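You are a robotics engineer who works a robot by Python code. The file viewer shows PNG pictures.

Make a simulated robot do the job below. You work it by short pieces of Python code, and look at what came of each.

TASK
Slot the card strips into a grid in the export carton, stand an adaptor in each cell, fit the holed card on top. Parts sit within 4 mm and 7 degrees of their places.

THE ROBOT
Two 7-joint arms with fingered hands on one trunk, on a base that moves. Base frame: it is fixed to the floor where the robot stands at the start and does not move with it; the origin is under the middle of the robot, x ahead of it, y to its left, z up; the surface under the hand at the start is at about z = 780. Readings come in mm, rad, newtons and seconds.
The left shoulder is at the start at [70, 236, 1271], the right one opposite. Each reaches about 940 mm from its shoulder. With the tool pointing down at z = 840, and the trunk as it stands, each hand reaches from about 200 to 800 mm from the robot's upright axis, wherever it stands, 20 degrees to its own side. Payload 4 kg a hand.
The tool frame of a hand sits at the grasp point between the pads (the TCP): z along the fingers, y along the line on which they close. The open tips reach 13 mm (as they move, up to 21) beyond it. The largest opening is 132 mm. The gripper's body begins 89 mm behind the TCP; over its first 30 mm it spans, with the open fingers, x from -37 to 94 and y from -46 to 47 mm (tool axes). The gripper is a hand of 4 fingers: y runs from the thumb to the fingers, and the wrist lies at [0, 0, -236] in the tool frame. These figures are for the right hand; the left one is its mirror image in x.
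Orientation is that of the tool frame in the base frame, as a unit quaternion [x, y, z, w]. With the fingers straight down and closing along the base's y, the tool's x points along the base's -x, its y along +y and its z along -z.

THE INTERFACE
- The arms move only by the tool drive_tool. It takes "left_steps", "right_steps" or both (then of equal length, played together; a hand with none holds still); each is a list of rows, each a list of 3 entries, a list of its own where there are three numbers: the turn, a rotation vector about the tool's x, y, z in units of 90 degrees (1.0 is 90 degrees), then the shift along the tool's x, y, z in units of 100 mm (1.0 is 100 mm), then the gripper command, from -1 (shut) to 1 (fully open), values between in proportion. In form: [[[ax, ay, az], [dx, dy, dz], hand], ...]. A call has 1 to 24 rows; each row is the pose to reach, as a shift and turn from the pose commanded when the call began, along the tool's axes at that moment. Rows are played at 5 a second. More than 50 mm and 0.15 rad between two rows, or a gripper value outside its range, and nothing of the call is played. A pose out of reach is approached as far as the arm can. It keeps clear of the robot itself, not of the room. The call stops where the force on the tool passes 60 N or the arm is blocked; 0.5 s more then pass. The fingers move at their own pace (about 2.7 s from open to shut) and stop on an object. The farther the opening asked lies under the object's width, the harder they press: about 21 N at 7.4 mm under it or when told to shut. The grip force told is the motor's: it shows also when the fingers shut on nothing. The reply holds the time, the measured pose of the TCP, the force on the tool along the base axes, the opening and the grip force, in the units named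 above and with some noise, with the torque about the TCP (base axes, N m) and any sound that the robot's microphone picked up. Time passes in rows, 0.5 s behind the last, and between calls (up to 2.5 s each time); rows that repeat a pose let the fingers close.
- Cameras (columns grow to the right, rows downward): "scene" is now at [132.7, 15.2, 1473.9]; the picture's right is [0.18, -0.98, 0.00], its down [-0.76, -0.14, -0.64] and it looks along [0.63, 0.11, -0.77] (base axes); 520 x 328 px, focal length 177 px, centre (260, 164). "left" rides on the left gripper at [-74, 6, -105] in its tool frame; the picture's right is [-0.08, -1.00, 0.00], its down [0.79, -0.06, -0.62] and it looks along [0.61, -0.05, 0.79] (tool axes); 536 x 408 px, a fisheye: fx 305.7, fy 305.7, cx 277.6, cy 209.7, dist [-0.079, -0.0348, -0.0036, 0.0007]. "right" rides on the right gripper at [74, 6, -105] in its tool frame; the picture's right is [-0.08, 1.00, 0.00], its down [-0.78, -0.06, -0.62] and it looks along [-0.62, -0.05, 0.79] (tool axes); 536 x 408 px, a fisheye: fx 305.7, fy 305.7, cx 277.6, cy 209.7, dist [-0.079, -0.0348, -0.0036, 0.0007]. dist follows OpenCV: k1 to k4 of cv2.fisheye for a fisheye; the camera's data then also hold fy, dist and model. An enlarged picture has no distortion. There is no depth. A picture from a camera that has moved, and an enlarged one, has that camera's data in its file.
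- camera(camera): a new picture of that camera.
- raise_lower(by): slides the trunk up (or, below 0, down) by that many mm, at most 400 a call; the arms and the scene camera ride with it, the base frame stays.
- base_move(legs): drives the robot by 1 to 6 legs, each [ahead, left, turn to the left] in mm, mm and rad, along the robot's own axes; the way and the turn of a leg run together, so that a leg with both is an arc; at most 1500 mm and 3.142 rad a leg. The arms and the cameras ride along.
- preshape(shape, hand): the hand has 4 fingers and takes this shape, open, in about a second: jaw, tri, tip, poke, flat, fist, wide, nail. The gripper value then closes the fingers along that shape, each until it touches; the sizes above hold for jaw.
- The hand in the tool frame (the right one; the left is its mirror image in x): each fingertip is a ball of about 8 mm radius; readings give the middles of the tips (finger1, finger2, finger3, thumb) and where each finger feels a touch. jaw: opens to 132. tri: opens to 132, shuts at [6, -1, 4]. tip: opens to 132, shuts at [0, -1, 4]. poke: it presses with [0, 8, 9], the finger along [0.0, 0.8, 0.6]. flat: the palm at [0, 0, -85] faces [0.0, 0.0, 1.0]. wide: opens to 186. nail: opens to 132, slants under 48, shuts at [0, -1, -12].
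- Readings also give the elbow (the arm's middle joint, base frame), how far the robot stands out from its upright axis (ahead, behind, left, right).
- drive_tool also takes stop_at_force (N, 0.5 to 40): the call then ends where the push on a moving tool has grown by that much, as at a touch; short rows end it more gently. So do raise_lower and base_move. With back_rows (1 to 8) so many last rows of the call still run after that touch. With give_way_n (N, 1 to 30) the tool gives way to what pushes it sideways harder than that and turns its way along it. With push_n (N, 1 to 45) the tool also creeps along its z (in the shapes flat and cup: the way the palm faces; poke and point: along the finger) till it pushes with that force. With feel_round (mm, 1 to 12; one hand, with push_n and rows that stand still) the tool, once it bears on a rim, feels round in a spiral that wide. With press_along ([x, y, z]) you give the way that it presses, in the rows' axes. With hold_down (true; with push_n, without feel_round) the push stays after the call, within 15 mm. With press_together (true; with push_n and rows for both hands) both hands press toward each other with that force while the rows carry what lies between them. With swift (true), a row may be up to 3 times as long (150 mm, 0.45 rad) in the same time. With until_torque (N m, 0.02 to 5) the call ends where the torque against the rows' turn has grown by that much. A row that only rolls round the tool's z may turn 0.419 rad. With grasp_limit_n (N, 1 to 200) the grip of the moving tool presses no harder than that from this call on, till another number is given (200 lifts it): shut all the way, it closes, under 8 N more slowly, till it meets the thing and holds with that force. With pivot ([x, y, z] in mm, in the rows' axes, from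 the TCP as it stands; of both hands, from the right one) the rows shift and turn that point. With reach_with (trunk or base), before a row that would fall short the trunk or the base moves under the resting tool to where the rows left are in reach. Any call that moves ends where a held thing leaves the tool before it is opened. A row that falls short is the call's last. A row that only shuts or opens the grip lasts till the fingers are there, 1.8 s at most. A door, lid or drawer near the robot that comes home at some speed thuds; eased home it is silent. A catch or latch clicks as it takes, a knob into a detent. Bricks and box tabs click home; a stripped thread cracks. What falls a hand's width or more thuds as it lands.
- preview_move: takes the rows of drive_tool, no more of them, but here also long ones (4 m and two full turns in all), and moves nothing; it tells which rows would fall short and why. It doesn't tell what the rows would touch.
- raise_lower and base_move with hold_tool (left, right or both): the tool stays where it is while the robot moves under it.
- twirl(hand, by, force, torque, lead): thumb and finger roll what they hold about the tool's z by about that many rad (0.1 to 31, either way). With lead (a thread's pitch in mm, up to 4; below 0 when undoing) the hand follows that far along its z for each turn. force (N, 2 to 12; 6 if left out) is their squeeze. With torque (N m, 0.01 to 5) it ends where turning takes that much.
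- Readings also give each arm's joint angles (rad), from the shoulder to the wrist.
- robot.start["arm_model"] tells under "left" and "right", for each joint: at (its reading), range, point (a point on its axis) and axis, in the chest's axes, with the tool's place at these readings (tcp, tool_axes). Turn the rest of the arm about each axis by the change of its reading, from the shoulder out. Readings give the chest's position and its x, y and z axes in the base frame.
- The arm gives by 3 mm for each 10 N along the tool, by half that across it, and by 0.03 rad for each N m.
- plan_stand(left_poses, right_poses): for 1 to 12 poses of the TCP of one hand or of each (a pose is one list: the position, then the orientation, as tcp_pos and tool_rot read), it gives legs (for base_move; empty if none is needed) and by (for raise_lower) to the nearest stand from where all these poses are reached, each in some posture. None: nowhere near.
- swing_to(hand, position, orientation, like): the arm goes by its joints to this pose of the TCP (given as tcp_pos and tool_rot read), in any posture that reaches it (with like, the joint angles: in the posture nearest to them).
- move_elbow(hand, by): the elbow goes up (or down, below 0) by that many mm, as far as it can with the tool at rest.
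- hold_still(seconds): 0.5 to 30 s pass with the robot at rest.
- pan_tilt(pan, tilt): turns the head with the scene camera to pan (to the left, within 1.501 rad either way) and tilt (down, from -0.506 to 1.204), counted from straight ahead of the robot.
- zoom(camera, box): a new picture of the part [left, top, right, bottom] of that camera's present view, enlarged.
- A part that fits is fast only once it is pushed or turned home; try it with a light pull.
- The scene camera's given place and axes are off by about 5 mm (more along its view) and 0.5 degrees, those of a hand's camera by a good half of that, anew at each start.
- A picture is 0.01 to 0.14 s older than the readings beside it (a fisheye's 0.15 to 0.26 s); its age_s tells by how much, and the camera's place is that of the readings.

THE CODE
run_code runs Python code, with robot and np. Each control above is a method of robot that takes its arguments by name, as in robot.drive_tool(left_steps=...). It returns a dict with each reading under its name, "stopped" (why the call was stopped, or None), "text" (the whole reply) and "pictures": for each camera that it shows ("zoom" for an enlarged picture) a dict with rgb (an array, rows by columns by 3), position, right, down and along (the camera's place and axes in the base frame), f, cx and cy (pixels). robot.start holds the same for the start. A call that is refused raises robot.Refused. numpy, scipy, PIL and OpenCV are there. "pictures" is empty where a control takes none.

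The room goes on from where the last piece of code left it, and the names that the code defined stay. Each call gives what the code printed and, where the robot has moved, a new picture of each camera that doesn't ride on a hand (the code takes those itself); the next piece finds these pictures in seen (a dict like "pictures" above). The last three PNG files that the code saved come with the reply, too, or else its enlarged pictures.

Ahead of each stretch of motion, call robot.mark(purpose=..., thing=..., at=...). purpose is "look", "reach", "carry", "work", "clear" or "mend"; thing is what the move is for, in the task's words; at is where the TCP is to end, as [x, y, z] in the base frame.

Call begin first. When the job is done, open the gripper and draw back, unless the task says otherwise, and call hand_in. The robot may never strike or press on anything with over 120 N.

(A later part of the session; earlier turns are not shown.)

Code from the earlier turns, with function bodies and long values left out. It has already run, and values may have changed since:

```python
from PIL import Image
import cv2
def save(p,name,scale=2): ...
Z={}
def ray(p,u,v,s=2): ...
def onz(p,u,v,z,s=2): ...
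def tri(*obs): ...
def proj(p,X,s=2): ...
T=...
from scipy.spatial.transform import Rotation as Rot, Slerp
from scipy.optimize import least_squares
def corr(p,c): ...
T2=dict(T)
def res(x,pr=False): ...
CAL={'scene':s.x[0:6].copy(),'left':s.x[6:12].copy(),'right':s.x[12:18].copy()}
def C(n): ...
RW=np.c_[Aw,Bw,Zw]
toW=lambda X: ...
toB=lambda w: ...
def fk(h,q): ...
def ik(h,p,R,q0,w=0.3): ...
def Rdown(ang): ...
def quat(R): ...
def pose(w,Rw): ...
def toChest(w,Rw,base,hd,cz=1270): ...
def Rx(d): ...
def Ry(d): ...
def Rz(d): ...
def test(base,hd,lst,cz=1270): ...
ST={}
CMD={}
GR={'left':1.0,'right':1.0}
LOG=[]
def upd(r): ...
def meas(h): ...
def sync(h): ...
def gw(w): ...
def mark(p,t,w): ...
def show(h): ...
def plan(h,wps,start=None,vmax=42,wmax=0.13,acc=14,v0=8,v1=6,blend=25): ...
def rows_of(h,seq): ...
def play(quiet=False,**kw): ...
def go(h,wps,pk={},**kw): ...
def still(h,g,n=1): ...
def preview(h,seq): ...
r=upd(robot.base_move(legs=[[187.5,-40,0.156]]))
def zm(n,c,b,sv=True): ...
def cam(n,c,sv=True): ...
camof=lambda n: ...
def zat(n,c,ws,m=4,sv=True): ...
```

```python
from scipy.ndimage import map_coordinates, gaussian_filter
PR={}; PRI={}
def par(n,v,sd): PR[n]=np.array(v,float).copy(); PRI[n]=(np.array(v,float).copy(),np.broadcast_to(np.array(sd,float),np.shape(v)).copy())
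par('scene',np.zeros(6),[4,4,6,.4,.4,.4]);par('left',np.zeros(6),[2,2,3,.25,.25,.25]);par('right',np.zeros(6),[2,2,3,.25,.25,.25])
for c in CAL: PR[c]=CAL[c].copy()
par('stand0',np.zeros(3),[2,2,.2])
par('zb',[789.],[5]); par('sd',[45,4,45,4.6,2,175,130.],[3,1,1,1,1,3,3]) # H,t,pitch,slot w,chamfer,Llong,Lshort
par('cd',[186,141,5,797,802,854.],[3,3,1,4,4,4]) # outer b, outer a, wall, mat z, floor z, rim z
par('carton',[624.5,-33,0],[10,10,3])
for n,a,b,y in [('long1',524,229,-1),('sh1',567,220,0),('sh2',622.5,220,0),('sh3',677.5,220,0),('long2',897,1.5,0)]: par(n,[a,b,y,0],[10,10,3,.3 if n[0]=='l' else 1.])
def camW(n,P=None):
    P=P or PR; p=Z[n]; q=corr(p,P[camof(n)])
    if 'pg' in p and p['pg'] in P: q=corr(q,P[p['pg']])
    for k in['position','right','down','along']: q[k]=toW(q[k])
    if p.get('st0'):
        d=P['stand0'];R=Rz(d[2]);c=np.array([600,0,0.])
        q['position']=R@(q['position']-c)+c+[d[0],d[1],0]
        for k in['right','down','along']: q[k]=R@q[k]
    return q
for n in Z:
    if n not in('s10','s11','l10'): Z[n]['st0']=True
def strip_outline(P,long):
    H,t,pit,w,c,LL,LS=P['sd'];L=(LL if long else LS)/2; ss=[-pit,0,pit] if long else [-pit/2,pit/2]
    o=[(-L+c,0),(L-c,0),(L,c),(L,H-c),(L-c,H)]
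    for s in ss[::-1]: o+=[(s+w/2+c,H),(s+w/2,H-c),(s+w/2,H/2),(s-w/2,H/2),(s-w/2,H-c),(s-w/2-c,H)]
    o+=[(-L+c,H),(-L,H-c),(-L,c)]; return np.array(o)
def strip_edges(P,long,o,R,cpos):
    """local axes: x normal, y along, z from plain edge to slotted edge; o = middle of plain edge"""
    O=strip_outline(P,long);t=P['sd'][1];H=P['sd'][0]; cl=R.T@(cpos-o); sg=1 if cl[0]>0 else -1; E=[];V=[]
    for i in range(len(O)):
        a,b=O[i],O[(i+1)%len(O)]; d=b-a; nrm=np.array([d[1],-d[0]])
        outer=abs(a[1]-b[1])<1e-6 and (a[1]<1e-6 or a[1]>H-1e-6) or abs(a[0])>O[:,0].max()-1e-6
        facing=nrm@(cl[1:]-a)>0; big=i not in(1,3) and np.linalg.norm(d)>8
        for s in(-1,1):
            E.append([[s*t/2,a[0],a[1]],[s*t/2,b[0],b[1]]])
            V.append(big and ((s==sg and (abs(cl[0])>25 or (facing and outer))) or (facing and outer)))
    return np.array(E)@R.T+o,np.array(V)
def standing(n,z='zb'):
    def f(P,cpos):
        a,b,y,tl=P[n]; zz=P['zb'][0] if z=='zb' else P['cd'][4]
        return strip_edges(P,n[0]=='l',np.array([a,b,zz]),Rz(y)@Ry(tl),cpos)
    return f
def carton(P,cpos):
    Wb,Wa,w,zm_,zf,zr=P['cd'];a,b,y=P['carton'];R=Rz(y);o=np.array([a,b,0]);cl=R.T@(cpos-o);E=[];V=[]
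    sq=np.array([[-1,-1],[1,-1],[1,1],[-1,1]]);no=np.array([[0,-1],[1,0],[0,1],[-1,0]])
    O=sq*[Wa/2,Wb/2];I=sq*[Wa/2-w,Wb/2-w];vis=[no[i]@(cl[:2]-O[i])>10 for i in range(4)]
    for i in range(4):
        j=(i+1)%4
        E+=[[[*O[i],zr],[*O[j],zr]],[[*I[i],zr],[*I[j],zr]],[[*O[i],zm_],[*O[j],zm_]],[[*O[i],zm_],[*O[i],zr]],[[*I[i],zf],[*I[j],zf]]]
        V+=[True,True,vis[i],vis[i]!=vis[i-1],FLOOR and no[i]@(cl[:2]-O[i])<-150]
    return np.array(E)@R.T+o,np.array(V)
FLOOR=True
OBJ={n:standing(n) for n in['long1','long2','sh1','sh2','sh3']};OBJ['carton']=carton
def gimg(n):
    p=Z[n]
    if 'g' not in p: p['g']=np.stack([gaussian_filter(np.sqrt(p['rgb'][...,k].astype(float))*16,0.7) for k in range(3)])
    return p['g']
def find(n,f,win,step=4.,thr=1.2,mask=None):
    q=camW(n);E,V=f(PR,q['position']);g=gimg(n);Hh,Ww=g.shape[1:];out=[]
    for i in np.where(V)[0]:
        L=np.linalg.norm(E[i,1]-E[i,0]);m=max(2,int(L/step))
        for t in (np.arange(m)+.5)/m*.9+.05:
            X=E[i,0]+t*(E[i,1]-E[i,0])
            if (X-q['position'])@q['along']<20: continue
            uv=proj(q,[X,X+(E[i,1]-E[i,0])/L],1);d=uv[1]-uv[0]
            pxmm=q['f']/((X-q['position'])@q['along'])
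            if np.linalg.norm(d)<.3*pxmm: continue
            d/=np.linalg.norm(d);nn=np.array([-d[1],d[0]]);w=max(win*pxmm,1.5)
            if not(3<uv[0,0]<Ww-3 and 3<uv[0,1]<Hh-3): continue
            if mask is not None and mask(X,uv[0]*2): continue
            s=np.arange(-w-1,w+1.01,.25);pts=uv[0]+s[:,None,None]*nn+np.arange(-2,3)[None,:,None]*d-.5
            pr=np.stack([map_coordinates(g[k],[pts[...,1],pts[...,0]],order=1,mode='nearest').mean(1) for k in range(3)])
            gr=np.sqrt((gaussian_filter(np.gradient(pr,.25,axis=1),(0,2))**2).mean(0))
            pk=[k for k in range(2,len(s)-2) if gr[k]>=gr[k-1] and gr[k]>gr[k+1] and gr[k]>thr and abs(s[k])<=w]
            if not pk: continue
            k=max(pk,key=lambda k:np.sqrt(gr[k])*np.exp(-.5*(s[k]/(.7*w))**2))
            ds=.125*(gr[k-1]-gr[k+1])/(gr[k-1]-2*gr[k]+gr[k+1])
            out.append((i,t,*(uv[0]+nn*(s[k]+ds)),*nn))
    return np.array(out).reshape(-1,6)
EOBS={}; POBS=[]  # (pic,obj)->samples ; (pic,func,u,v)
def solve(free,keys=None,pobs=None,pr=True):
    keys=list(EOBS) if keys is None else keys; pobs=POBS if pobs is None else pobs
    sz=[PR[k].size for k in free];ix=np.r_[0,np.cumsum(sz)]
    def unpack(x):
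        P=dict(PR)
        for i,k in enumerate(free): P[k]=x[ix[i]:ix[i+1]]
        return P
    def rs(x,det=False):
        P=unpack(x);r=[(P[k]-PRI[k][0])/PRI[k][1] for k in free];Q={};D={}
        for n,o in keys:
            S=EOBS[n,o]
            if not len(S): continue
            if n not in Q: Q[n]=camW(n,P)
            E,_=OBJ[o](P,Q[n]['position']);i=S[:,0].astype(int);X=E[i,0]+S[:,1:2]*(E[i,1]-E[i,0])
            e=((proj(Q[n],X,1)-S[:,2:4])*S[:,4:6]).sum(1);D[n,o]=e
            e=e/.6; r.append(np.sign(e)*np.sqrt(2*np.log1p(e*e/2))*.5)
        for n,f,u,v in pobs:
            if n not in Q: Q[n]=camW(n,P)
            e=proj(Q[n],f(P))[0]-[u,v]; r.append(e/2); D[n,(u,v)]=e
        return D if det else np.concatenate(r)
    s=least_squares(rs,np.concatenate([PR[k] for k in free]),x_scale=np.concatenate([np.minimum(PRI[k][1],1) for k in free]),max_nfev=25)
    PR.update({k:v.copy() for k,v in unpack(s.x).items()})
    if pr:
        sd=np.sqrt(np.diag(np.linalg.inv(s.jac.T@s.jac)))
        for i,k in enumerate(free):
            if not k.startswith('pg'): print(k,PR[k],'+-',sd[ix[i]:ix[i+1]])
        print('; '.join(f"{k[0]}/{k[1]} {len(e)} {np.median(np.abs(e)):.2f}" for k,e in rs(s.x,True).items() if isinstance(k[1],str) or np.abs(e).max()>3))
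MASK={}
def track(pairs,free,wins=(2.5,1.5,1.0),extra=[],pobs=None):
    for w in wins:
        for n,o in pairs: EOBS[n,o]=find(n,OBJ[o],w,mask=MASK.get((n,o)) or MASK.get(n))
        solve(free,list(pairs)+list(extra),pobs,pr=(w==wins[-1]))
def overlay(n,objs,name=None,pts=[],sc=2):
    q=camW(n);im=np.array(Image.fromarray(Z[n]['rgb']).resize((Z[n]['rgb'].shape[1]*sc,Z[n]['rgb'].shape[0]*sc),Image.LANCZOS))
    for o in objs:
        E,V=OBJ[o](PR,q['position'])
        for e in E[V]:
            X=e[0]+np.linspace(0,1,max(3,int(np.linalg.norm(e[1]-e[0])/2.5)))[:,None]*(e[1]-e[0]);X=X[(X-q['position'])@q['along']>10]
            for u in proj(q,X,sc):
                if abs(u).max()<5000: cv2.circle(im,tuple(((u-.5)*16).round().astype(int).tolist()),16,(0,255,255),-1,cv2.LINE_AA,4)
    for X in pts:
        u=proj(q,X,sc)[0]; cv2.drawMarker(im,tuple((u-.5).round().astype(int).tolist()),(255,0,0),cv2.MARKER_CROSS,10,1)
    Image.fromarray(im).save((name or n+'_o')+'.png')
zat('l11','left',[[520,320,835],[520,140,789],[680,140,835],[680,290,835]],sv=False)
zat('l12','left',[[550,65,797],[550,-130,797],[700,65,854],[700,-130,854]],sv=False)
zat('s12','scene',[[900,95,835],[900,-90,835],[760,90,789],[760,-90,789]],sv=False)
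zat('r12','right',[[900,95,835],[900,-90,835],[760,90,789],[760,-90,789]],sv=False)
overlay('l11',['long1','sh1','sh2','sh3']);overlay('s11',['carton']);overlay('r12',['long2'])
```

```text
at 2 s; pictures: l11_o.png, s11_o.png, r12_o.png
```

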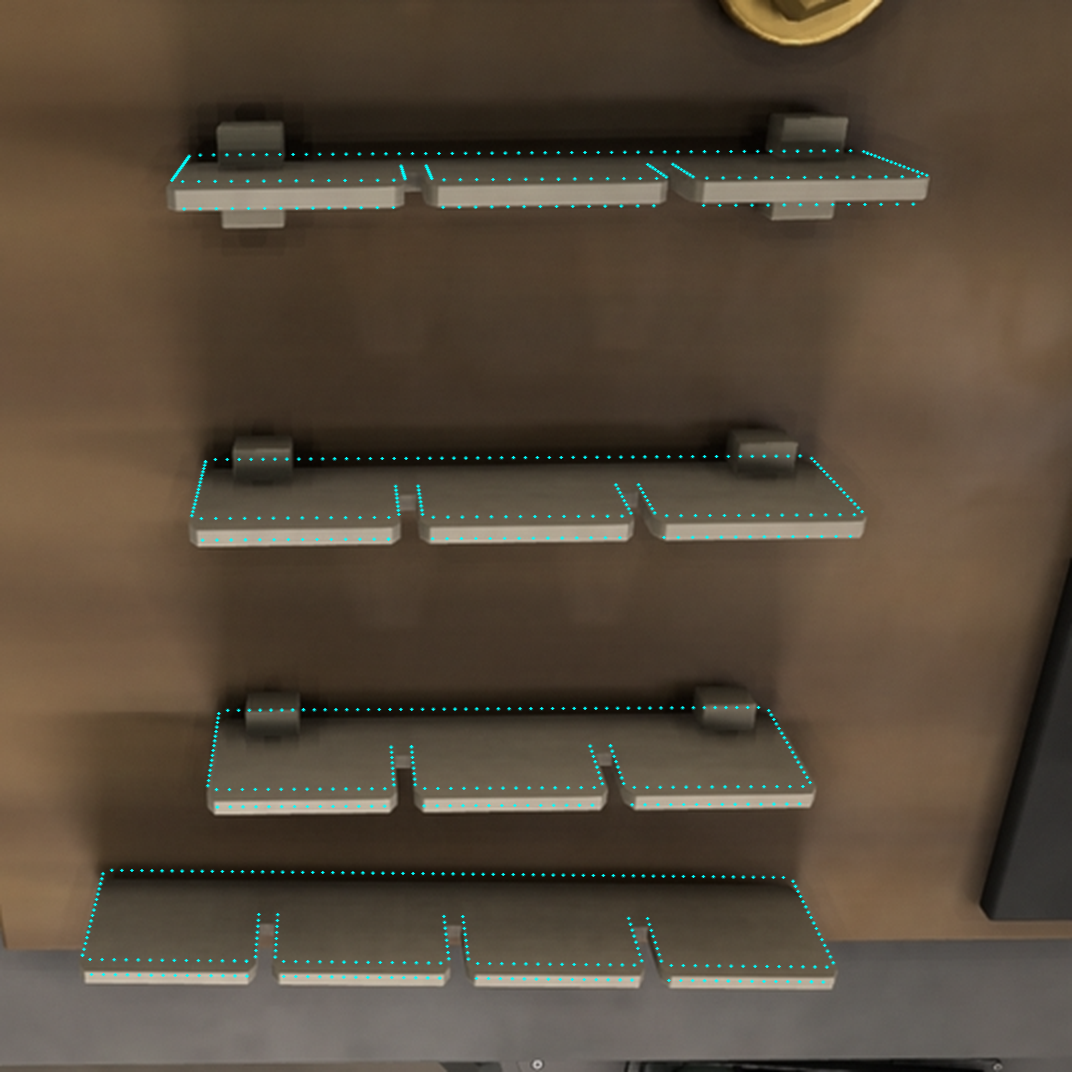

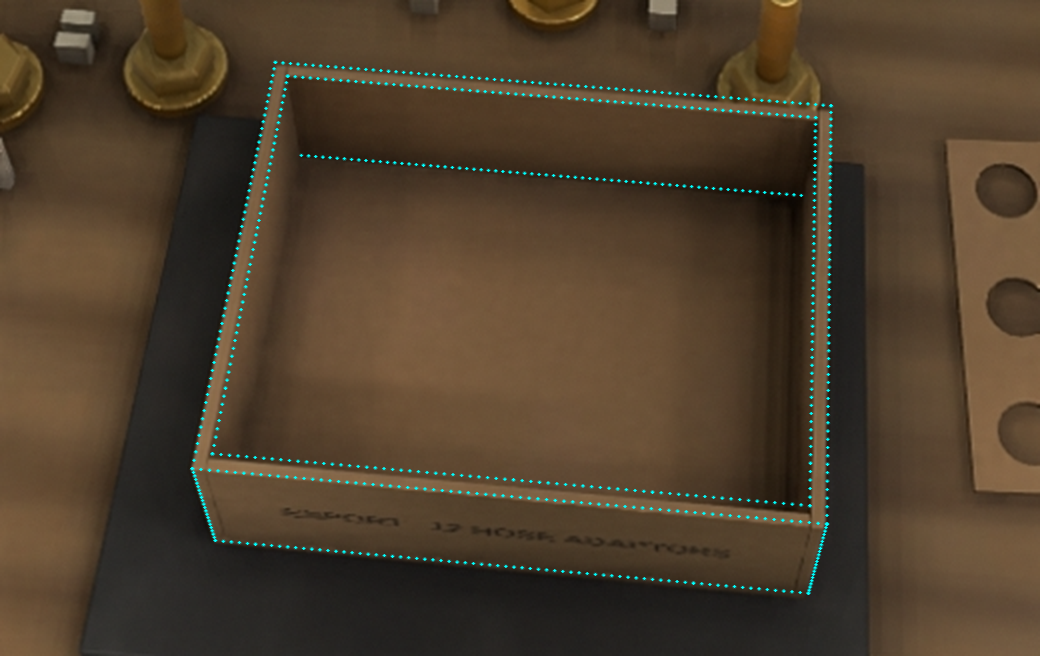

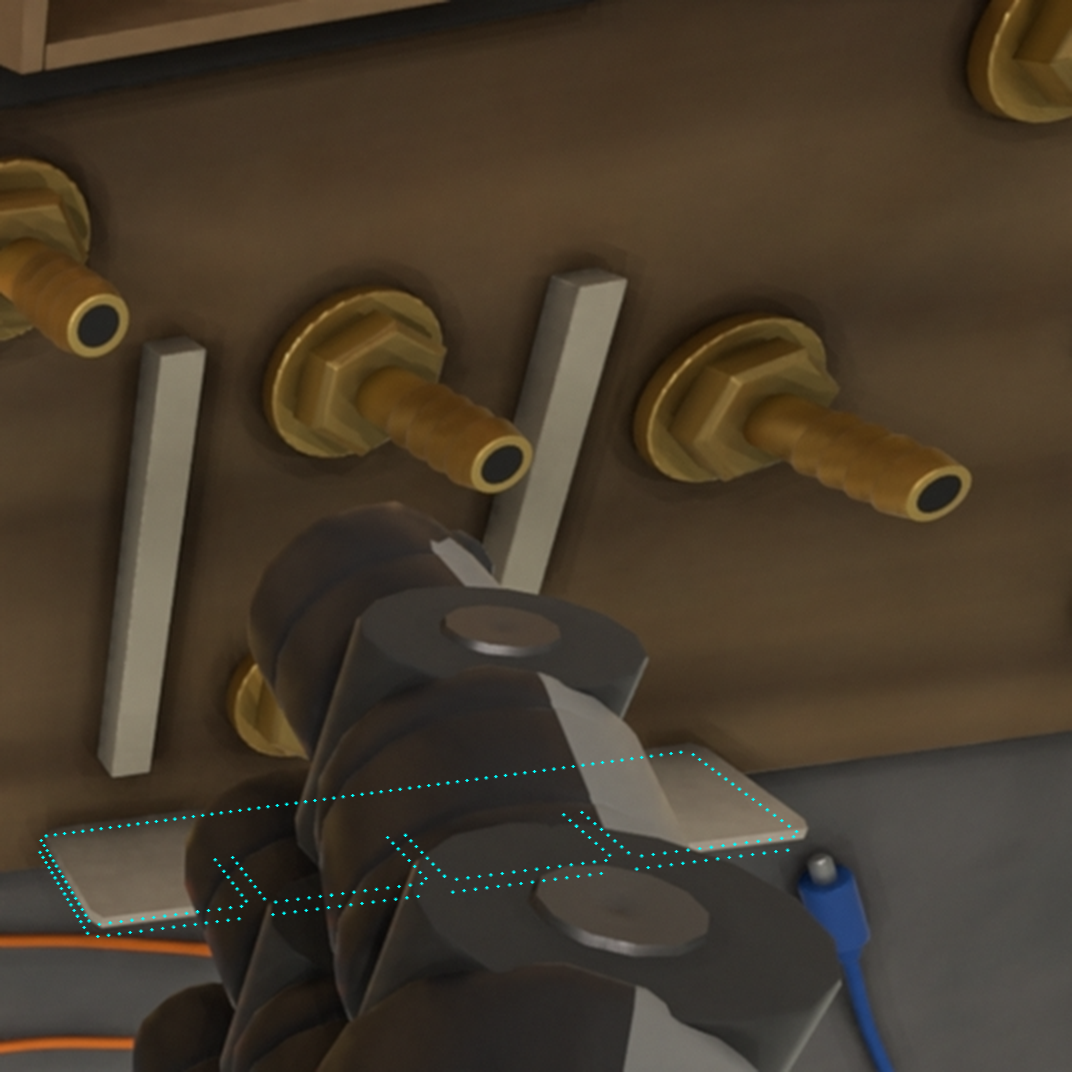

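```python
def cpt(sa,sb,z,inner=False):
    def f(P):
        Wb,Wa,w,zm_,zf,zr=P['cd'];a,b,y=P['carton'];k=w if inner else 0
        return Rz(y)@np.array([sa*(Wa/2-k),sb*(Wb/2-k),{'top':zr,'bot':zm_,'floor':zf}[z]])+[a,b,0]
    return f
def spt(n,end):
    def f(P):
        H,t,pit,w,c,LL,LS=P['sd'];L=(LL if n[0]=='l' else LS)/2;a,b,y,tl=P[n]
        return Rz(y)@Ry(tl)@np.array([0,end*(L-c),H])+[a,b,P['zb'][0]]
    return f
par('adh',[69.],[4])
ADN=[f'ad{i}' for i in range(1,13)]
for k,w in zip(ADN,[(714.7,173.5),(727.4,108),(776,188),(855,254),(862,188),(797.5,62),(858.5,-22.6),(777,-26),(738,-109),(850,-153),(812,-248.5),(859,-325.5)]): par(k,w,[10,10])
apt=lambda k: (lambda P: np.r_[P[k],P['zb'][0]+P['adh'][0]])
POBS=[]
cm={'carton top FL':cpt(-1,1,'top'),'carton top FR':cpt(-1,-1,'top'),'carton top BL':cpt(1,1,'top'),'carton top BR':cpt(1,-1,'top'),'carton bot FL':cpt(-1,1,'bot'),'carton bot FR':cpt(-1,-1,'bot'),
 'long1 topL':spt('long1',1),'long1 topR':spt('long1',-1),'s1 topL':spt('sh1',1),'s1 topR':spt('sh1',-1),'s2 topL':spt('sh2',1),'s2 topR':spt('sh2',-1),'s3 topR':spt('sh3',-1)}
cm.update({k:apt(k) for k in ADN})
T2['ad7']=[('c',328,96),('s2',526,311)];T2['ad8']=[('c',345,235),('s2',553,532),('r12',502,463)];T2['ad9']=[('c',571,298),('r12',98,324)];T2['ad6']=T['ad6']+[('r12',939,492)];T2['ad12']=[('right',594,589)]
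for k,o in T2.items():
    if k in cm: POBS+=[(n,cm[k],u,v) for n,u,v in o]
POBS+=[('s11',cpt(-1,1,'top'),193,469),('s11',cpt(-1,-1,'top'),826,528),('s11',cpt(1,1,'top'),277,66),('s11',cpt(1,-1,'top'),831,112),('s11',cpt(-1,1,'bot'),215,541),('s11',cpt(-1,-1,'bot'),806,597),
 ('s11',cpt(-1,1,'top',1),208,459),('s11',cpt(1,1,'top',1),287,77),('s11',cpt(1,-1,'top',1),818,121),('s11',cpt(-1,-1,'top',1),811,516),('s11',cpt(1,1,'floor',1),301,157),
 ('l11',spt('long1',1),85,978),('l11',spt('long1',-1),833,983),('l11',spt('sh1',1),214,807),('l11',spt('sh1',-1),812,800),('l11',spt('sh2',1),197,537),('l11',spt('sh2',-1),863,528),('l11',spt('sh3',1),175,199),('l11',spt('sh3',-1),926,189),
 ('s10',spt('long1',1),175,488),('s10',spt('long1',-1),742,547),('s10',spt('sh1',1),336,366),('s10',spt('sh1',-1),742,398),('s10',spt('sh2',1),403,206),('s10',spt('sh2',-1),789,234),('s10',spt('sh3',1),464,62),('s10',spt('sh3',-1),835,87),
 ('s2',spt('long2',1),105,302),('s2',spt('long2',-1),756,278),('r12',spt('long2',-1),101,923),('r12',spt('long2',1),803,833),('l10',apt('ad1'),730,33),('l10',apt('ad2'),847,39)]
PR['sd'][1]=3;PR['cd'][2]=4
ALL=['scene','left','right','stand0','zb','sd','cd','carton','long1','long2','sh1','sh2','sh3','adh']+ADN
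solve(ALL,[])
pairs=[(n,o) for n in['s10','l11','a','l1'] for o in['long1','sh1','sh2']]+[('s10','sh3'),('l11','sh3'),('s11','carton'),('l12','carton'),('d','carton'),('r1','carton'),('s12','long2'),('s2','long2')]
track(pairs,ALL,wins=(1.2,0.9))
overlay('l11',['long1','sh1','sh2','sh3']);overlay('l12',['carton']);overlay('s12',['long2'],pts=[apt(k)(PR) for k in ADN])
```

```text
scene [ 1.94  0.96  8.14  0.05  0.59 -0.  ] +- [2.16 1.92 2.57 0.11 0.15 0.13]
left [-0.96 -0.22  2.67  0.41 -0.27  0.1 ] +- [1.54 1.46 1.6  0.17 0.18 0.17]
right [-0.91  2.15 -1.77  0.05  0.21 -0.14] +- [1.52 1.48 1.71 0.14 0.14 0.15]
stand0 [-0.8   0.61  0.03] +- [0.71 0.49 0.06]
zb [788.8] +- [2.54]
sd [ 44.62   4.    45.     4.6    1.49 175.95 131.33] +- [2.2  1.   1.   1.   0.74 1.53 1.48]
cd [185.16 139.86   3.94 798.12 801.   853.98] +- [0.77 0.67 0.25 1.76 2.07 1.59]
carton [623.57 -32.9   -0.39] +- [1.44 1.3  0.17]
long1 [523.81 230.44  -1.01  -0.  ] +- [1.59 1.56 0.2  0.3 ]
long2 [895.15   2.53   0.06  -0.  ] +- [1.74 1.41 0.29 0.3 ]
sh1 [566.92 220.97   0.16  -0.  ] +- [1.69 1.51 0.21 1.  ]
sh2 [622.3  221.05   0.22  -0.  ] +- [1.66 1.49 0.2  1.  ]
sh3 [677.86 221.02   0.13   0.  ] +- [1.64 1.49 0.22 1.  ]
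adh [69.56] +- [2.2]
ad1 [714.02 173.74] +- [1.54 1.47]
ad2 [726.55 108.16] +- [1.53 1.4 ]
ad3 [774.84 188.16] +- [1.73 1.59]
ad4 [853.63 253.94] +- [1.99 1.81]
ad5 [860.54 188.25] +- [1.95 1.67]
ad6 [794.76  62.88] +- [1.48 1.36]
ad7 [856.06 -22.12] +- [1.72 1.42]
ad8 [774.89 -25.91] +- [1.43 1.31]
ad9 [ 735.18 -108.83] +- [1.42 1.36]
ad10 [ 847.89 -152.38] +- [2.01 1.65]
ad11 [ 809.88 -247.18] +- [2.04 1.81]
ad12 [ 857.27 -323.98] +- [3.65 2.64]
r1/(566, 862) 2 3.43; a/(692, 480) 2 2.73; r1/(782, 742) 2 2.78; r1/(523, 1023) 2 2.92; s10/(464, 62) 2 2.87; s2/(105, 302) 2 2.97
scene [ 0.6   2.74  8.2   0.26  0.67 -0.05] +- [1.6  1.34 2.37 0.03 0.1  0.11]
left [-0.72  0.2   2.6   0.49 -0.3  -0.01] +- [1.42 1.36 1.43 0.06 0.1  0.12]
right [-0.78  2.49 -2.6  -0.02  0.17 -0.16] +- [1.47 1.39 1.52 0.08 0.11 0.12]
stand0 [-0.95  0.57 -0.03] +- [0.62 0.46 0.02]
zb [787.96] +- [1.58]
sd [ 46.02   3.16  45.16   3.59   1.65 176.14 131.6 ] +- [0.2  0.04 0.17 0.11 0.1  0.63 0.48]
cd [185.52 140.33   3.92 796.79 800.25 854.06] +- [0.65 0.5  0.06 1.56 1.55 1.45]
carton [624.53 -32.5   -0.36] +- [1.31 1.2  0.14]
long1 [524.16 230.64  -1.02  -0.14] +- [1.46 1.42 0.14 0.09]
long2 [897.09   2.17   0.15  -0.32] +- [1.52 1.31 0.17 0.19]
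sh1 [567.51 221.09   0.23  -0.38] +- [1.41 1.38 0.15 0.13]
sh2 [622.79 221.27   0.25  -0.36] +- [1.37 1.36 0.15 0.09]
sh3 [678.16 221.21   0.24  -0.13] +- [1.36 1.36 0.15 0.13]
adh [71.17] +- [0.46]
ad1 [714.52 173.66] +- [1.46 1.37]
ad2 [727.11 108.15] +- [1.46 1.31]
ad3 [775.47 187.96] +- [1.62 1.47]
ad4 [854.48 253.7 ] +- [1.82 1.64]
ad5 [861.45 188.07] +- [1.8  1.54]
ad6 [795.03  62.71] +- [1.41 1.28]
ad7 [857.43 -22.26] +- [1.61 1.35]
ad8 [775.35 -25.95] +- [1.37 1.25]
ad9 [ 735.42 -108.92] +- [1.38 1.32]
ad10 [ 849.16 -152.67] +- [1.88 1.59]
ad11 [ 811.02 -247.58] +- [1.89 1.73]
ad12 [ 857.58 -324.71] +- [3.38 2.53]
s10/long1 174 0.13; s10/sh1 120 0.16; s10/sh2 133 0.50; l11/long1 165 0.20; l11/sh1 124 0.14; l11/sh2 106 0.24; a/long1 167 0.40; a/sh1 124 0.23; a/sh2 130 0.16; l1/long1 122 0.40; l1/sh1 54 0.26; l1/sh2 94 0.20; s10/sh3 115 0.84; l11/sh3 88 0.29; s11/carton 433 0.14; l12/carton 351 0.56; d/carton 430 0.13; r1/carton 446 0.13; s12/long2 162 0.23; s2/long2 165 0.19; r1/(566, 862) 2 2.73; r1/(556, 505) 2 2.48; a/(125, 502) 2 2.21; a/(692, 480) 2 3.64; r1/(945, 312) 2 2.08; r1/(843, 613) 2 2.86; r1/(782, 742) 2 3.30; r1/(523, 1023) 2 3.13; s2/(553, 532) 2 1.65; c/(571, 298) 2 2.71; s10/(742, 547) 2 2.32; s2/(105, 302) 2 2.67; r12/(101, 923) 2 3.56; r12/(803, 833) 2 4.89
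at 2 s; pictures: l11_o.png, l12_o.png, s12_o.png
```

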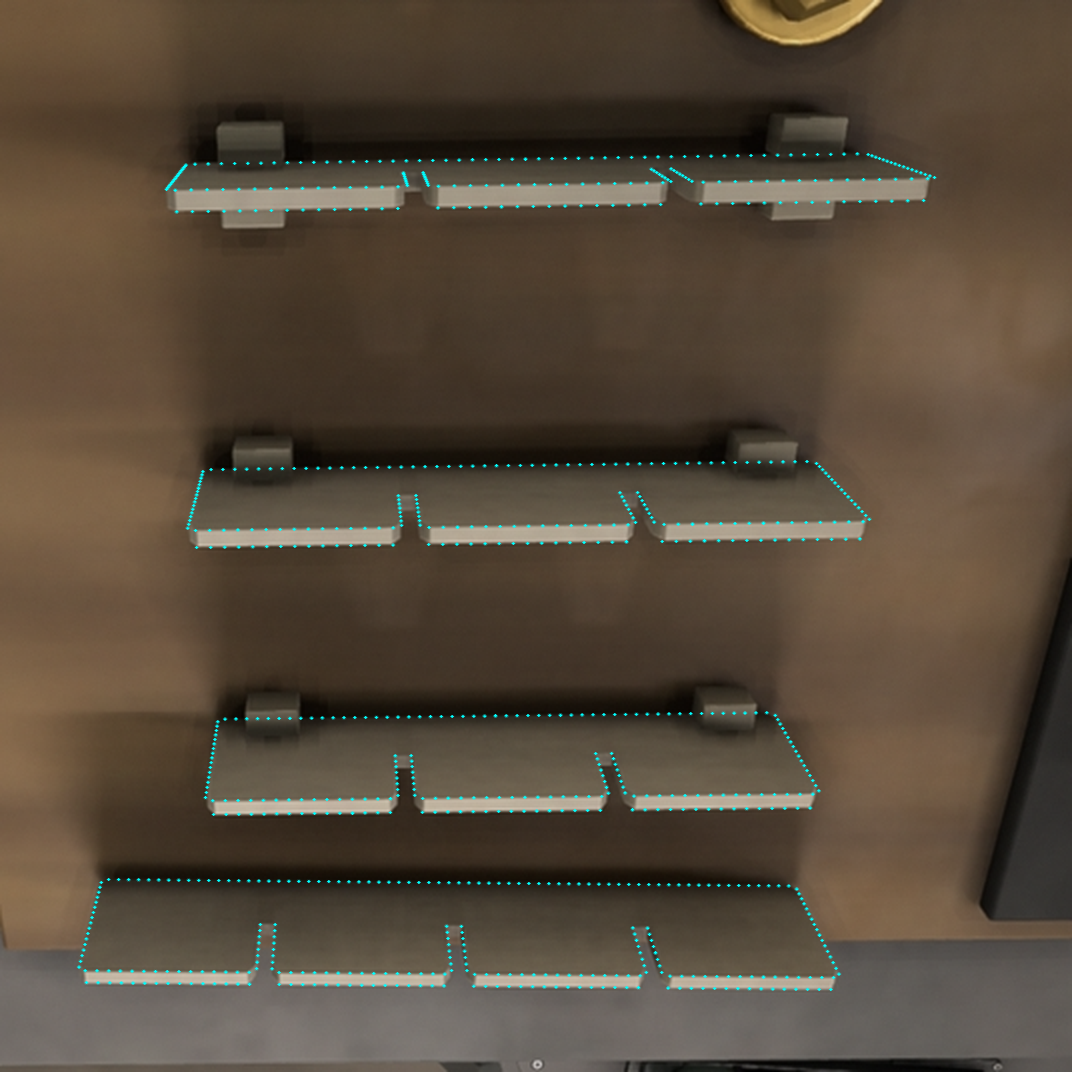

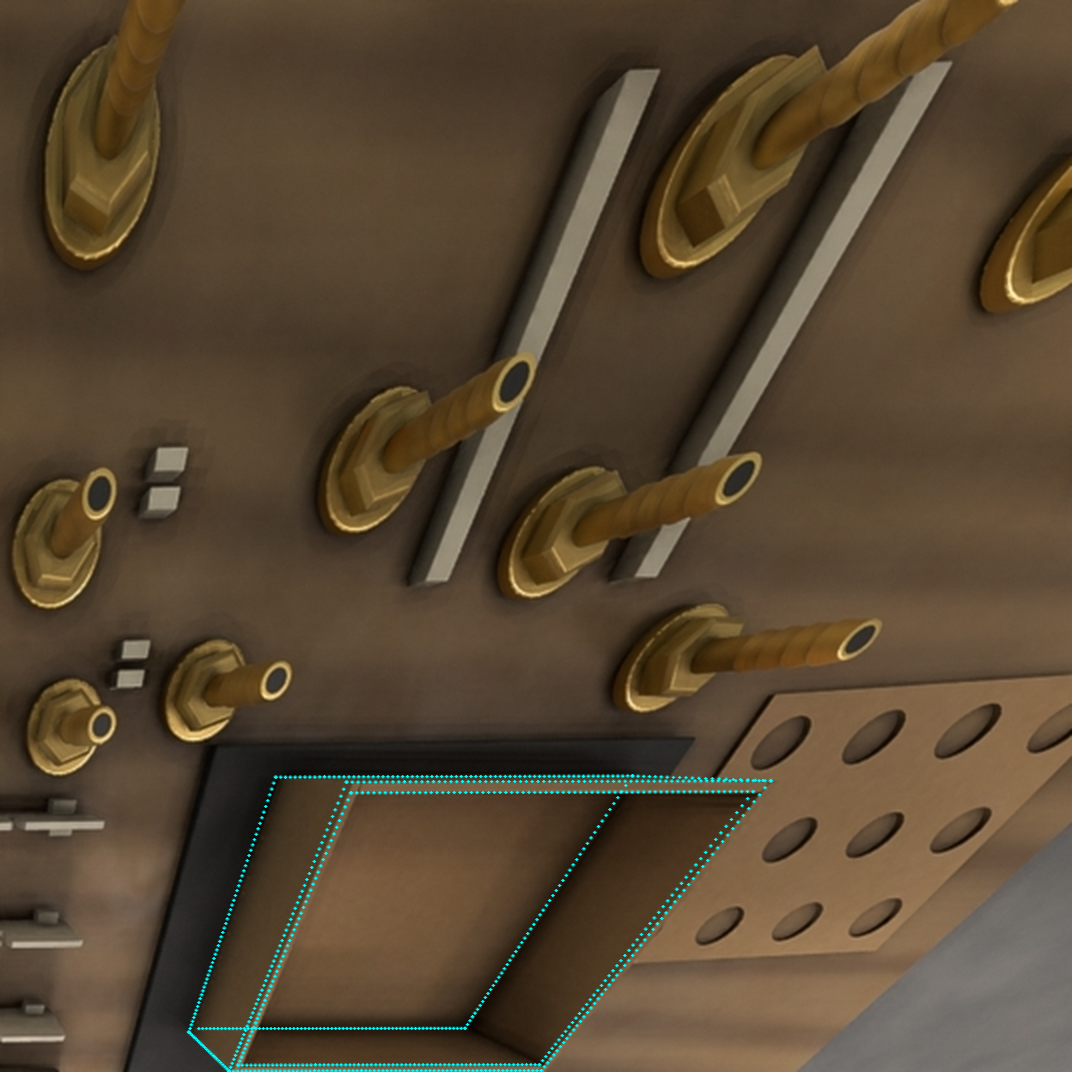

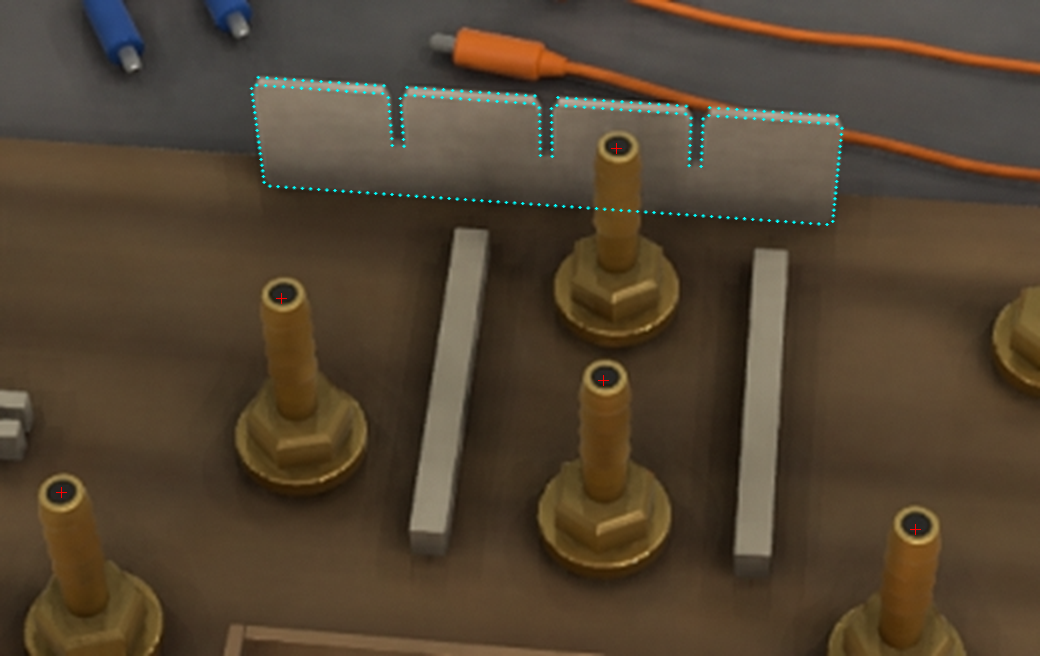

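```python
def chest():
    return np.array(ST['chest position']),np.array(ST['chest axes']).T
def ikW(h,w,Rw,q0,wt=.3):
    c,Rc=chest(); return ik(h,Rc.T@(toB(w)-c),Rc.T@RW@Rw,np.array(q0,float),wt)
def fkW(h,q):
    c,Rc=chest();p,R,pts=fk(h,q); return toW(c+Rc@p),RW.T@Rc@R,toW(c+pts@Rc.T)
print(fkW('left',ST['left_joint angles'])[0],meas('left')[0])
for w in [[524,230,828],[524,230,900],[524,230,940],[560,230,940],[600,230,960],[897,25,828],[897,25,900],[647,-33,841],[602,-33,900]]:
    q,e=ikW('left',w,Rdown(180),[1.5,0.9,-1.9,2,-1,0,-.3]);print(w,q,round(e,1),fkW('left',q)[2][3].round())
q1,e=ikW('left',[545,230,925],Rdown(180),[1.5,0.9,-1.9,2,-1,0,-.3]);q0=np.array(ST['left_joint angles'])
for t in np.linspace(0,1,11):
    p,R,pts=fkW('left',q0+(q1-q0)*t);print(p.round(),R[:,2],pts[3].round())
preview('left',plan('left',[([524,230,930],Rdown(179),None),([524,230,828],None,None)]))
```

```text
[ 631.02  254.99 1049.45] [ 633.49  256.15 1048.3 ]
[524, 230, 828] [ 1.51  1.28 -2.02  2.3  -1.18 -0.35 -0.53] 0.0 [ 422.  471. 1248.]
[524, 230, 900] [ 1.65  1.34 -1.9   2.43 -1.39 -0.18 -0.41] 0.0 [ 406.  479. 1269.]
[524, 230, 940] [ 1.97  1.33 -2.09  2.46 -1.42 -0.03 -0.38] 5.1 [ 403.  479. 1298.]
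[560, 230, 940] [ 1.9   1.28 -2.01  2.37 -1.42 -0.02 -0.42] 0.0 [ 421.  471. 1299.]
[600, 230, 960] [ 1.97  1.2  -2.03  2.24 -1.42  0.06 -0.47] 0.0 [ 440.  459. 1316.]
[897, 25, 828] [ 1.46 -0.1  -2.52  0.36 -0.99  0.79 -0.72] 0.3 [ 602.   78. 1206.]
[897, 25, 900] [ 1.71 -0.   -2.52  0.72 -0.93  0.76 -0.57] 0.0 [ 613.  111. 1291.]
[647, -33, 841] [ 1.55  0.37 -1.92  1.79 -1.22 -0.09 -0.08] 0.0 [ 610.  228. 1254.]
[602, -33, 900] [ 1.66  0.4  -1.87  2.02 -1.3  -0.04  0.12] 0.0 [ 608.  238. 1291.]
[ 631.  255. 1049.] [ 0. -0. -1.] [ 406.  400. 1481.]
[ 614.  312. 1052.] [ 0.05  0.   -1.  ] [ 356.  431. 1470.]
[ 591.  345. 1040.] [ 0.07 -0.03 -1.  ] [ 315.  457. 1444.]
[ 569.  355. 1018.] [ 0.08 -0.07 -0.99] [ 287.  478. 1408.]
[552. 344. 990.] [ 0.07 -0.13 -0.99] [ 274.  493. 1368.]
[543. 319. 964.] [ 0.06 -0.19 -0.98] [ 276.  503. 1328.]
[538. 286. 943.] [ 0.03 -0.22 -0.97] [ 291.  506. 1294.]
[536. 255. 930.] [ 0.   -0.23 -0.97] [ 318.  504. 1271.]
[536. 232. 922.] [-0.02 -0.19 -0.98] [ 350.  498. 1261.]
[539. 222. 920.] [-0.02 -0.12 -0.99] [ 384.  488. 1266.]
[545. 230. 925.] [ 0. -0. -1.] [ 414.  475. 1285.]
every row is in reach
left fingertips at the last pose, as now bent (base frame): [[376.0, 353.0, 824.0], [381.0, 331.0, 824.0], [387.0, 308.0, 824.0], [528.0, 364.0, 825.0]]
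at 2 s; pictures: scene
```

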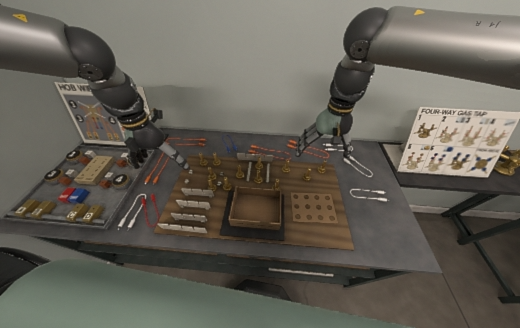

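```python
def swing(h,w,Rw,like):
    q,e=ikW(h,w,Rw,like)
    r=upd(robot.swing_to(hand=h,position=[float(x) for x in toB(w)],orientation=quat(RW@Rw),like=[float(x) for x in q]))
    CMD[h]=(np.array(w,float),Rw); show(h); return r
mark('reach','long card strip',[524,230.6,828])
swing('left',[535,230,920],Rdown(179),[1.5,0.9,-1.9,2,-1,0,-.3])
go('left',[([523.5,230.6,864],Rdown(179),gw(24))],pk=dict(vmax=6,v0=6,v1=4,wmax=.1))
print(ST['left_fingertips'],ST['chest position'])
NP=[0]
def snap(n,c,ws,m=4,sv=False):
    p=zat(n,c,ws,m,sv); g=f"pg_{c}_{ST['clock']}"
    if g not in PR: par(g,np.zeros(6),[.3,.3,.3,.08,.08,.08] if c!='scene' else [.3,.3,.3,.03,.03,.03])
    p['pg']=g; p['tool']={h:meas(h) for h in['left','right']}; return p
snap('l20','left',[[520,300,835],[520,140,789],[680,140,835],[640,290,835]])
snap('s20','scene',[[520,320,835],[500,140,789],[560,140,960],[560,290,960]])
cam('l21','left')
overlay('l20',['long1','sh1','sh2','sh3','carton']);overlay('s20',['long1'],pts=[meas('left')[0]+meas('left')[1]@t for t in np.array(ST['left_fingertips'])])
```

```text
left W[534.91 229.65 920.3 ] err[-0.09 -0.35  0.3 ] rot[ 0.02  0.16 -0.2 ] F[-0.53 -0.08 -0.3 ] open 131.9 gf 0.0 q[ 1.67  1.33 -1.83  2.43 -1.45 -0.11 -0.41] stop=None t=7.9
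left W[523.11 231.91 864.8 ] err[-0.39  1.31  0.8 ] rot[ 0.04  0.32 -0.2 ] F[-0.15  0.24 -0.8 ] open 27.9 gf 5.5 q[ 1.52  1.32 -1.9   2.38 -1.31 -0.28 -0.48] stop=None t=10.3
[[-22.5, 17.8, 3.8], [0.2, 17.3, 4.2], [23.5, 18.4, 4.2], [0.0, -23.9, 3.6]] [192.8, -23.5, 1270.3]
at 10 s; pictures: scene, l21.png, l20_o.png, s20_o.png
```

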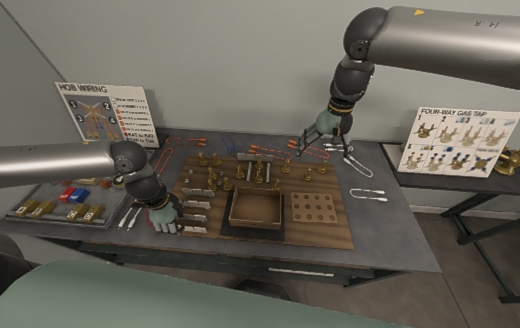

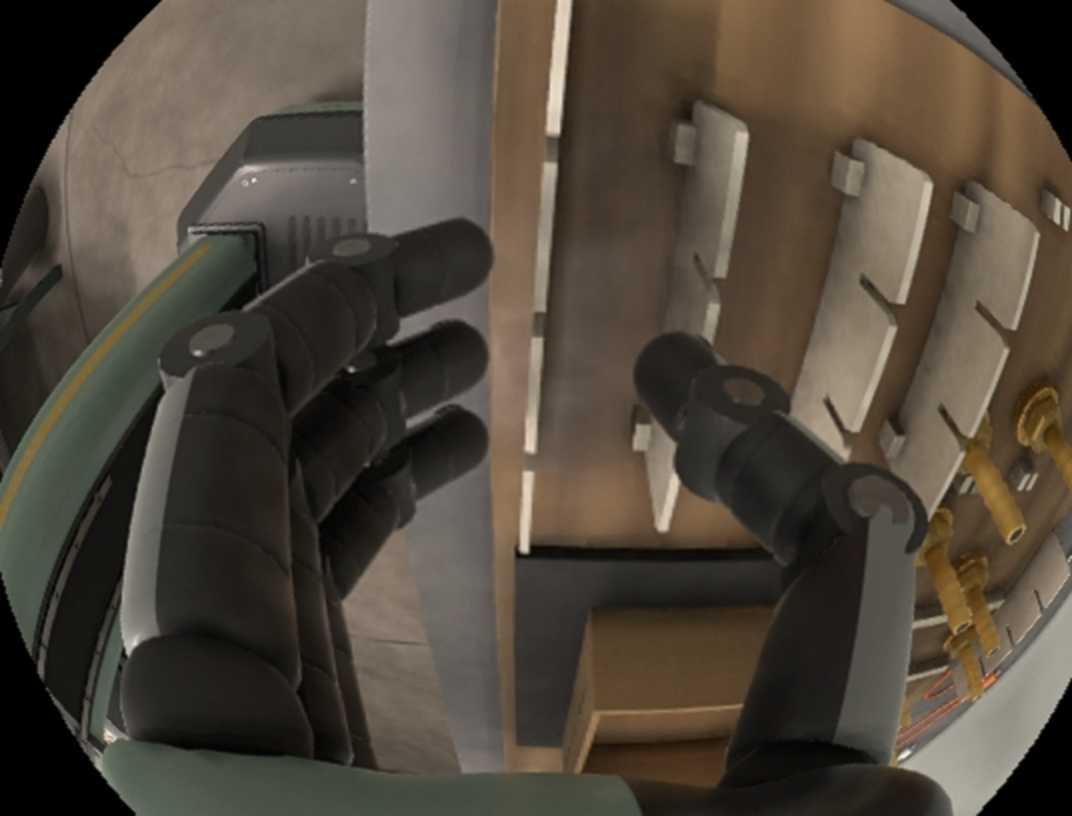

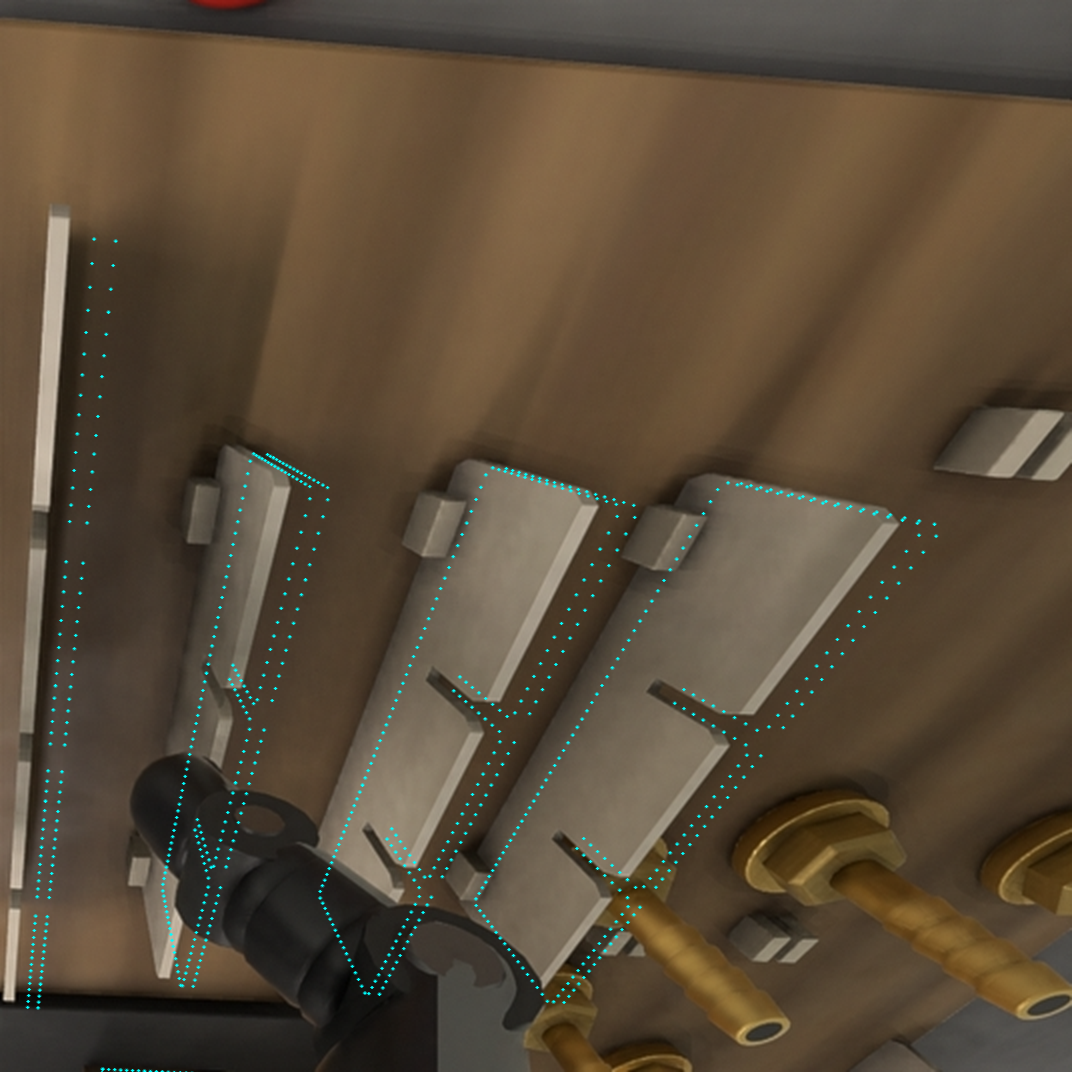

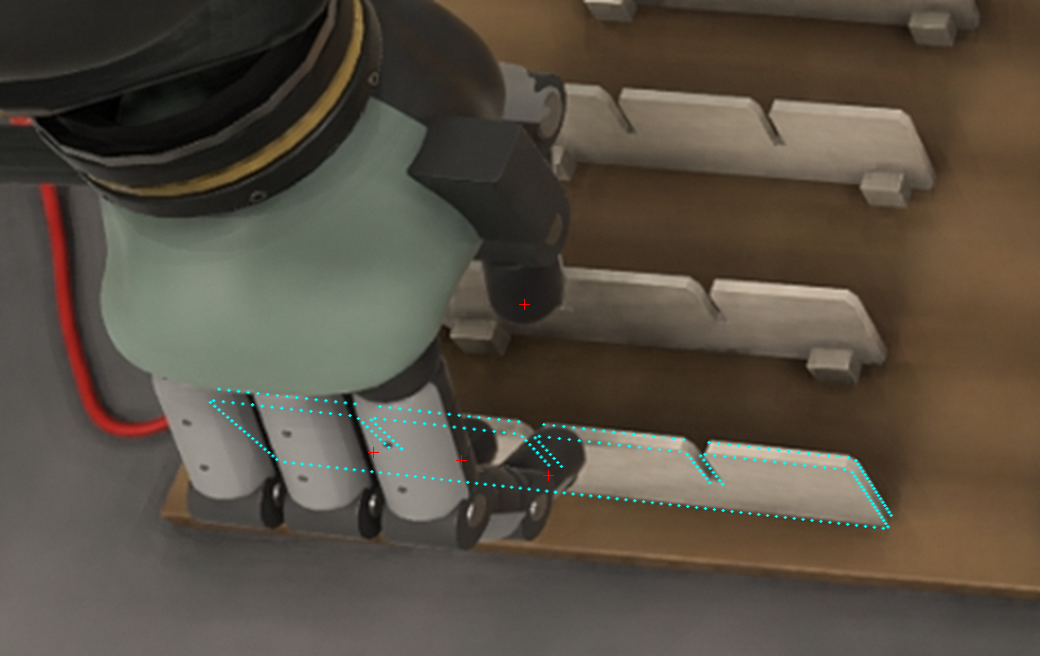

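```python
r=robot.camera(camera='left'); print(r.keys(), r['text'])
p,R=meas('left'); print('cam in tool',R.T@(toW(Z['l21']['position'])-p), R.T@toW(Z['l21']['along']),R.T@toW(Z['l21']['right']))
for n in ['l10','left']: print(n,Z[n]['position'])
def toolpt(n,u,v,x,h='left',pose=None):
    q=camW(n);o,d=ray(q,u,v);p,R=pose or meas(h);o=R.T@(o-p);d=R.T@d;return o+d*(x-o[0])/d[0]
for k,(u,v,x) in {'f1 tip':(460,252,-23),'f2 tip':(456,352,0),'f3 tip':(458,437,23),'th tip':(668,366,0),'f1 dip':(350,247,-33),'f1 pip':(211,341,-34),'th dip':(743,391,-10),'th pip':(877,497,-11),'f1 dip out':(307,262,-33),'f1 pip out':(160,358,-34),'th dip out':(790,402,-10),'th pip out':(924,520,-11)}.items():
    print(k,toolpt('l21',u,v,x))
```

```text
dict_keys(['stopped', 'text', 'taken', 'pictures']) taken
cam in tool [ -75.01    5.98 -102.92] [ 0.61 -0.05  0.79] [-0.08 -1.    0.  ]
l10 [ 628.9  416.9 1152.9]
left [ 500.5  369.9 1152.3]
f1 tip [-23.    24.39  22.09]
f2 tip [ 0.   24.68 17.47]
f3 tip [23.   24.33 14.87]
th tip [  0.   -24.38  17.47]
f1 dip [-33.    41.9   -0.59]
f1 pip [-34.    52.57 -36.7 ]
th dip [-10.   -34.63  -5.65]
th pip [-11.   -53.19 -36.2 ]
f1 dip out [-33.    48.09  -7.45]
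f1 pip out [-34.    59.94 -41.31]
th dip out [-10.   -44.41  -8.16]
th pip out [-11.   -61.97 -42.1 ]
at 10 s; pictures: none, as the robot has not moved
```

```python
print(LOG[-1]); print(r['taken'])
for k,(u,v,x) in {'f1 tip':(218,262,-23),'f2 tip':(232,352,0),'th tip':(868,390,0)}.items():
    print(k,toolpt('left',u,v,x,pose=(toW(robot.start['left_tcp_pos']),RW.T@Rot.from_quat(robot.start['left_tool_rot']).as_matrix())))
cam('l22','left'); print(Z['l22']['position'],Z['l21']['position'],Z['l20']['position'],Z['l22']['age_s'],Z['l21']['age_s'])
print(np.abs(Z['l22']['rgb'].astype(int)-Z['l21']['rgb']).mean())
overlay('l22',['long1','sh1','sh2','sh3','carton'],pts=[meas('left')[0]+meas('left')[1]@t for t in np.array(ST['left_fingertips'])])
```

```text
clock: 10.3
left_tcp_pos: [453.3, 349.2, 864.8]
left_tool_rot: [0.78, -0.626, -0.002, 0.002]
left_wrist_force: [-0.2, 0.2, -0.8]
left_ft_torque: [-0.04, -0.01, 0.03]
left_opening: 27.9
left_gripper_force: 5.5
left_shape: jaw
left_fingertips: [[-22.5, 17.8, 3.8], [0.2, 17.3, 4.2], [23.5, 18.4, 4.2], [0.0, -23.9, 3.6]]
left_joint angles: [1.52, 1.321, -1.899, 2.375, -1.314, -0.276, -0.485]
left_elbow: [282.6, 561.2, 1254.5]
right_tcp_pos: [748.4, -59.4, 1065.9]
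right_tool_rot: [-0.077, 0.997, -0.001, -0.001]
right_wrist_force: [-0.7, -0.6, 0.8]
right_ft_torque: [-0.04, -0.02, -0.02]
right_opening: 131.8
right_gripper_force: 0.0
right_shape: jaw
right_fingertips: [[22.4, 73.8, 5.1], [-0.1, 73.9, 4.5], [-23.0, 73.8, 5.3], [0.2, -74.9, 3.8]]
right_joint angles: [1.983, 0.428, -1.831, 1.639, -1.464, 0.365, 1.182]
right_elbow: [615.9, -317.5, 1396.0]
left joints allow a turn about the tool's z of: [2.443, -3.491]
trunk travel left (down, up): [-750.0, 190.0]
robot x, y, heading: [192.7, -25.4, 0.159]
stands out: [598.0, 288.0, 638.0, 425.0]
chest position: [192.8, -23.5, 1270.3]
chest axes: [[0.988, 0.1541, -0.0032], [-0.1541, 0.988, -0.001], [0.003, 0.0015, 1.0]]
head pan, tilt: [0.176, 0.878]

f1 tip [-23.    82.46  11.77]
f2 tip [ 0.   81.34  9.07]
th tip [  0.   -76.35  10.49]
[431.8 421.2 967.8] [431.8 421.2 967.8] [431.8 421.2 967.8] 0.232 0.232
2.8784554555653106
at 10 s; pictures: l22.png, l22_o.png
```

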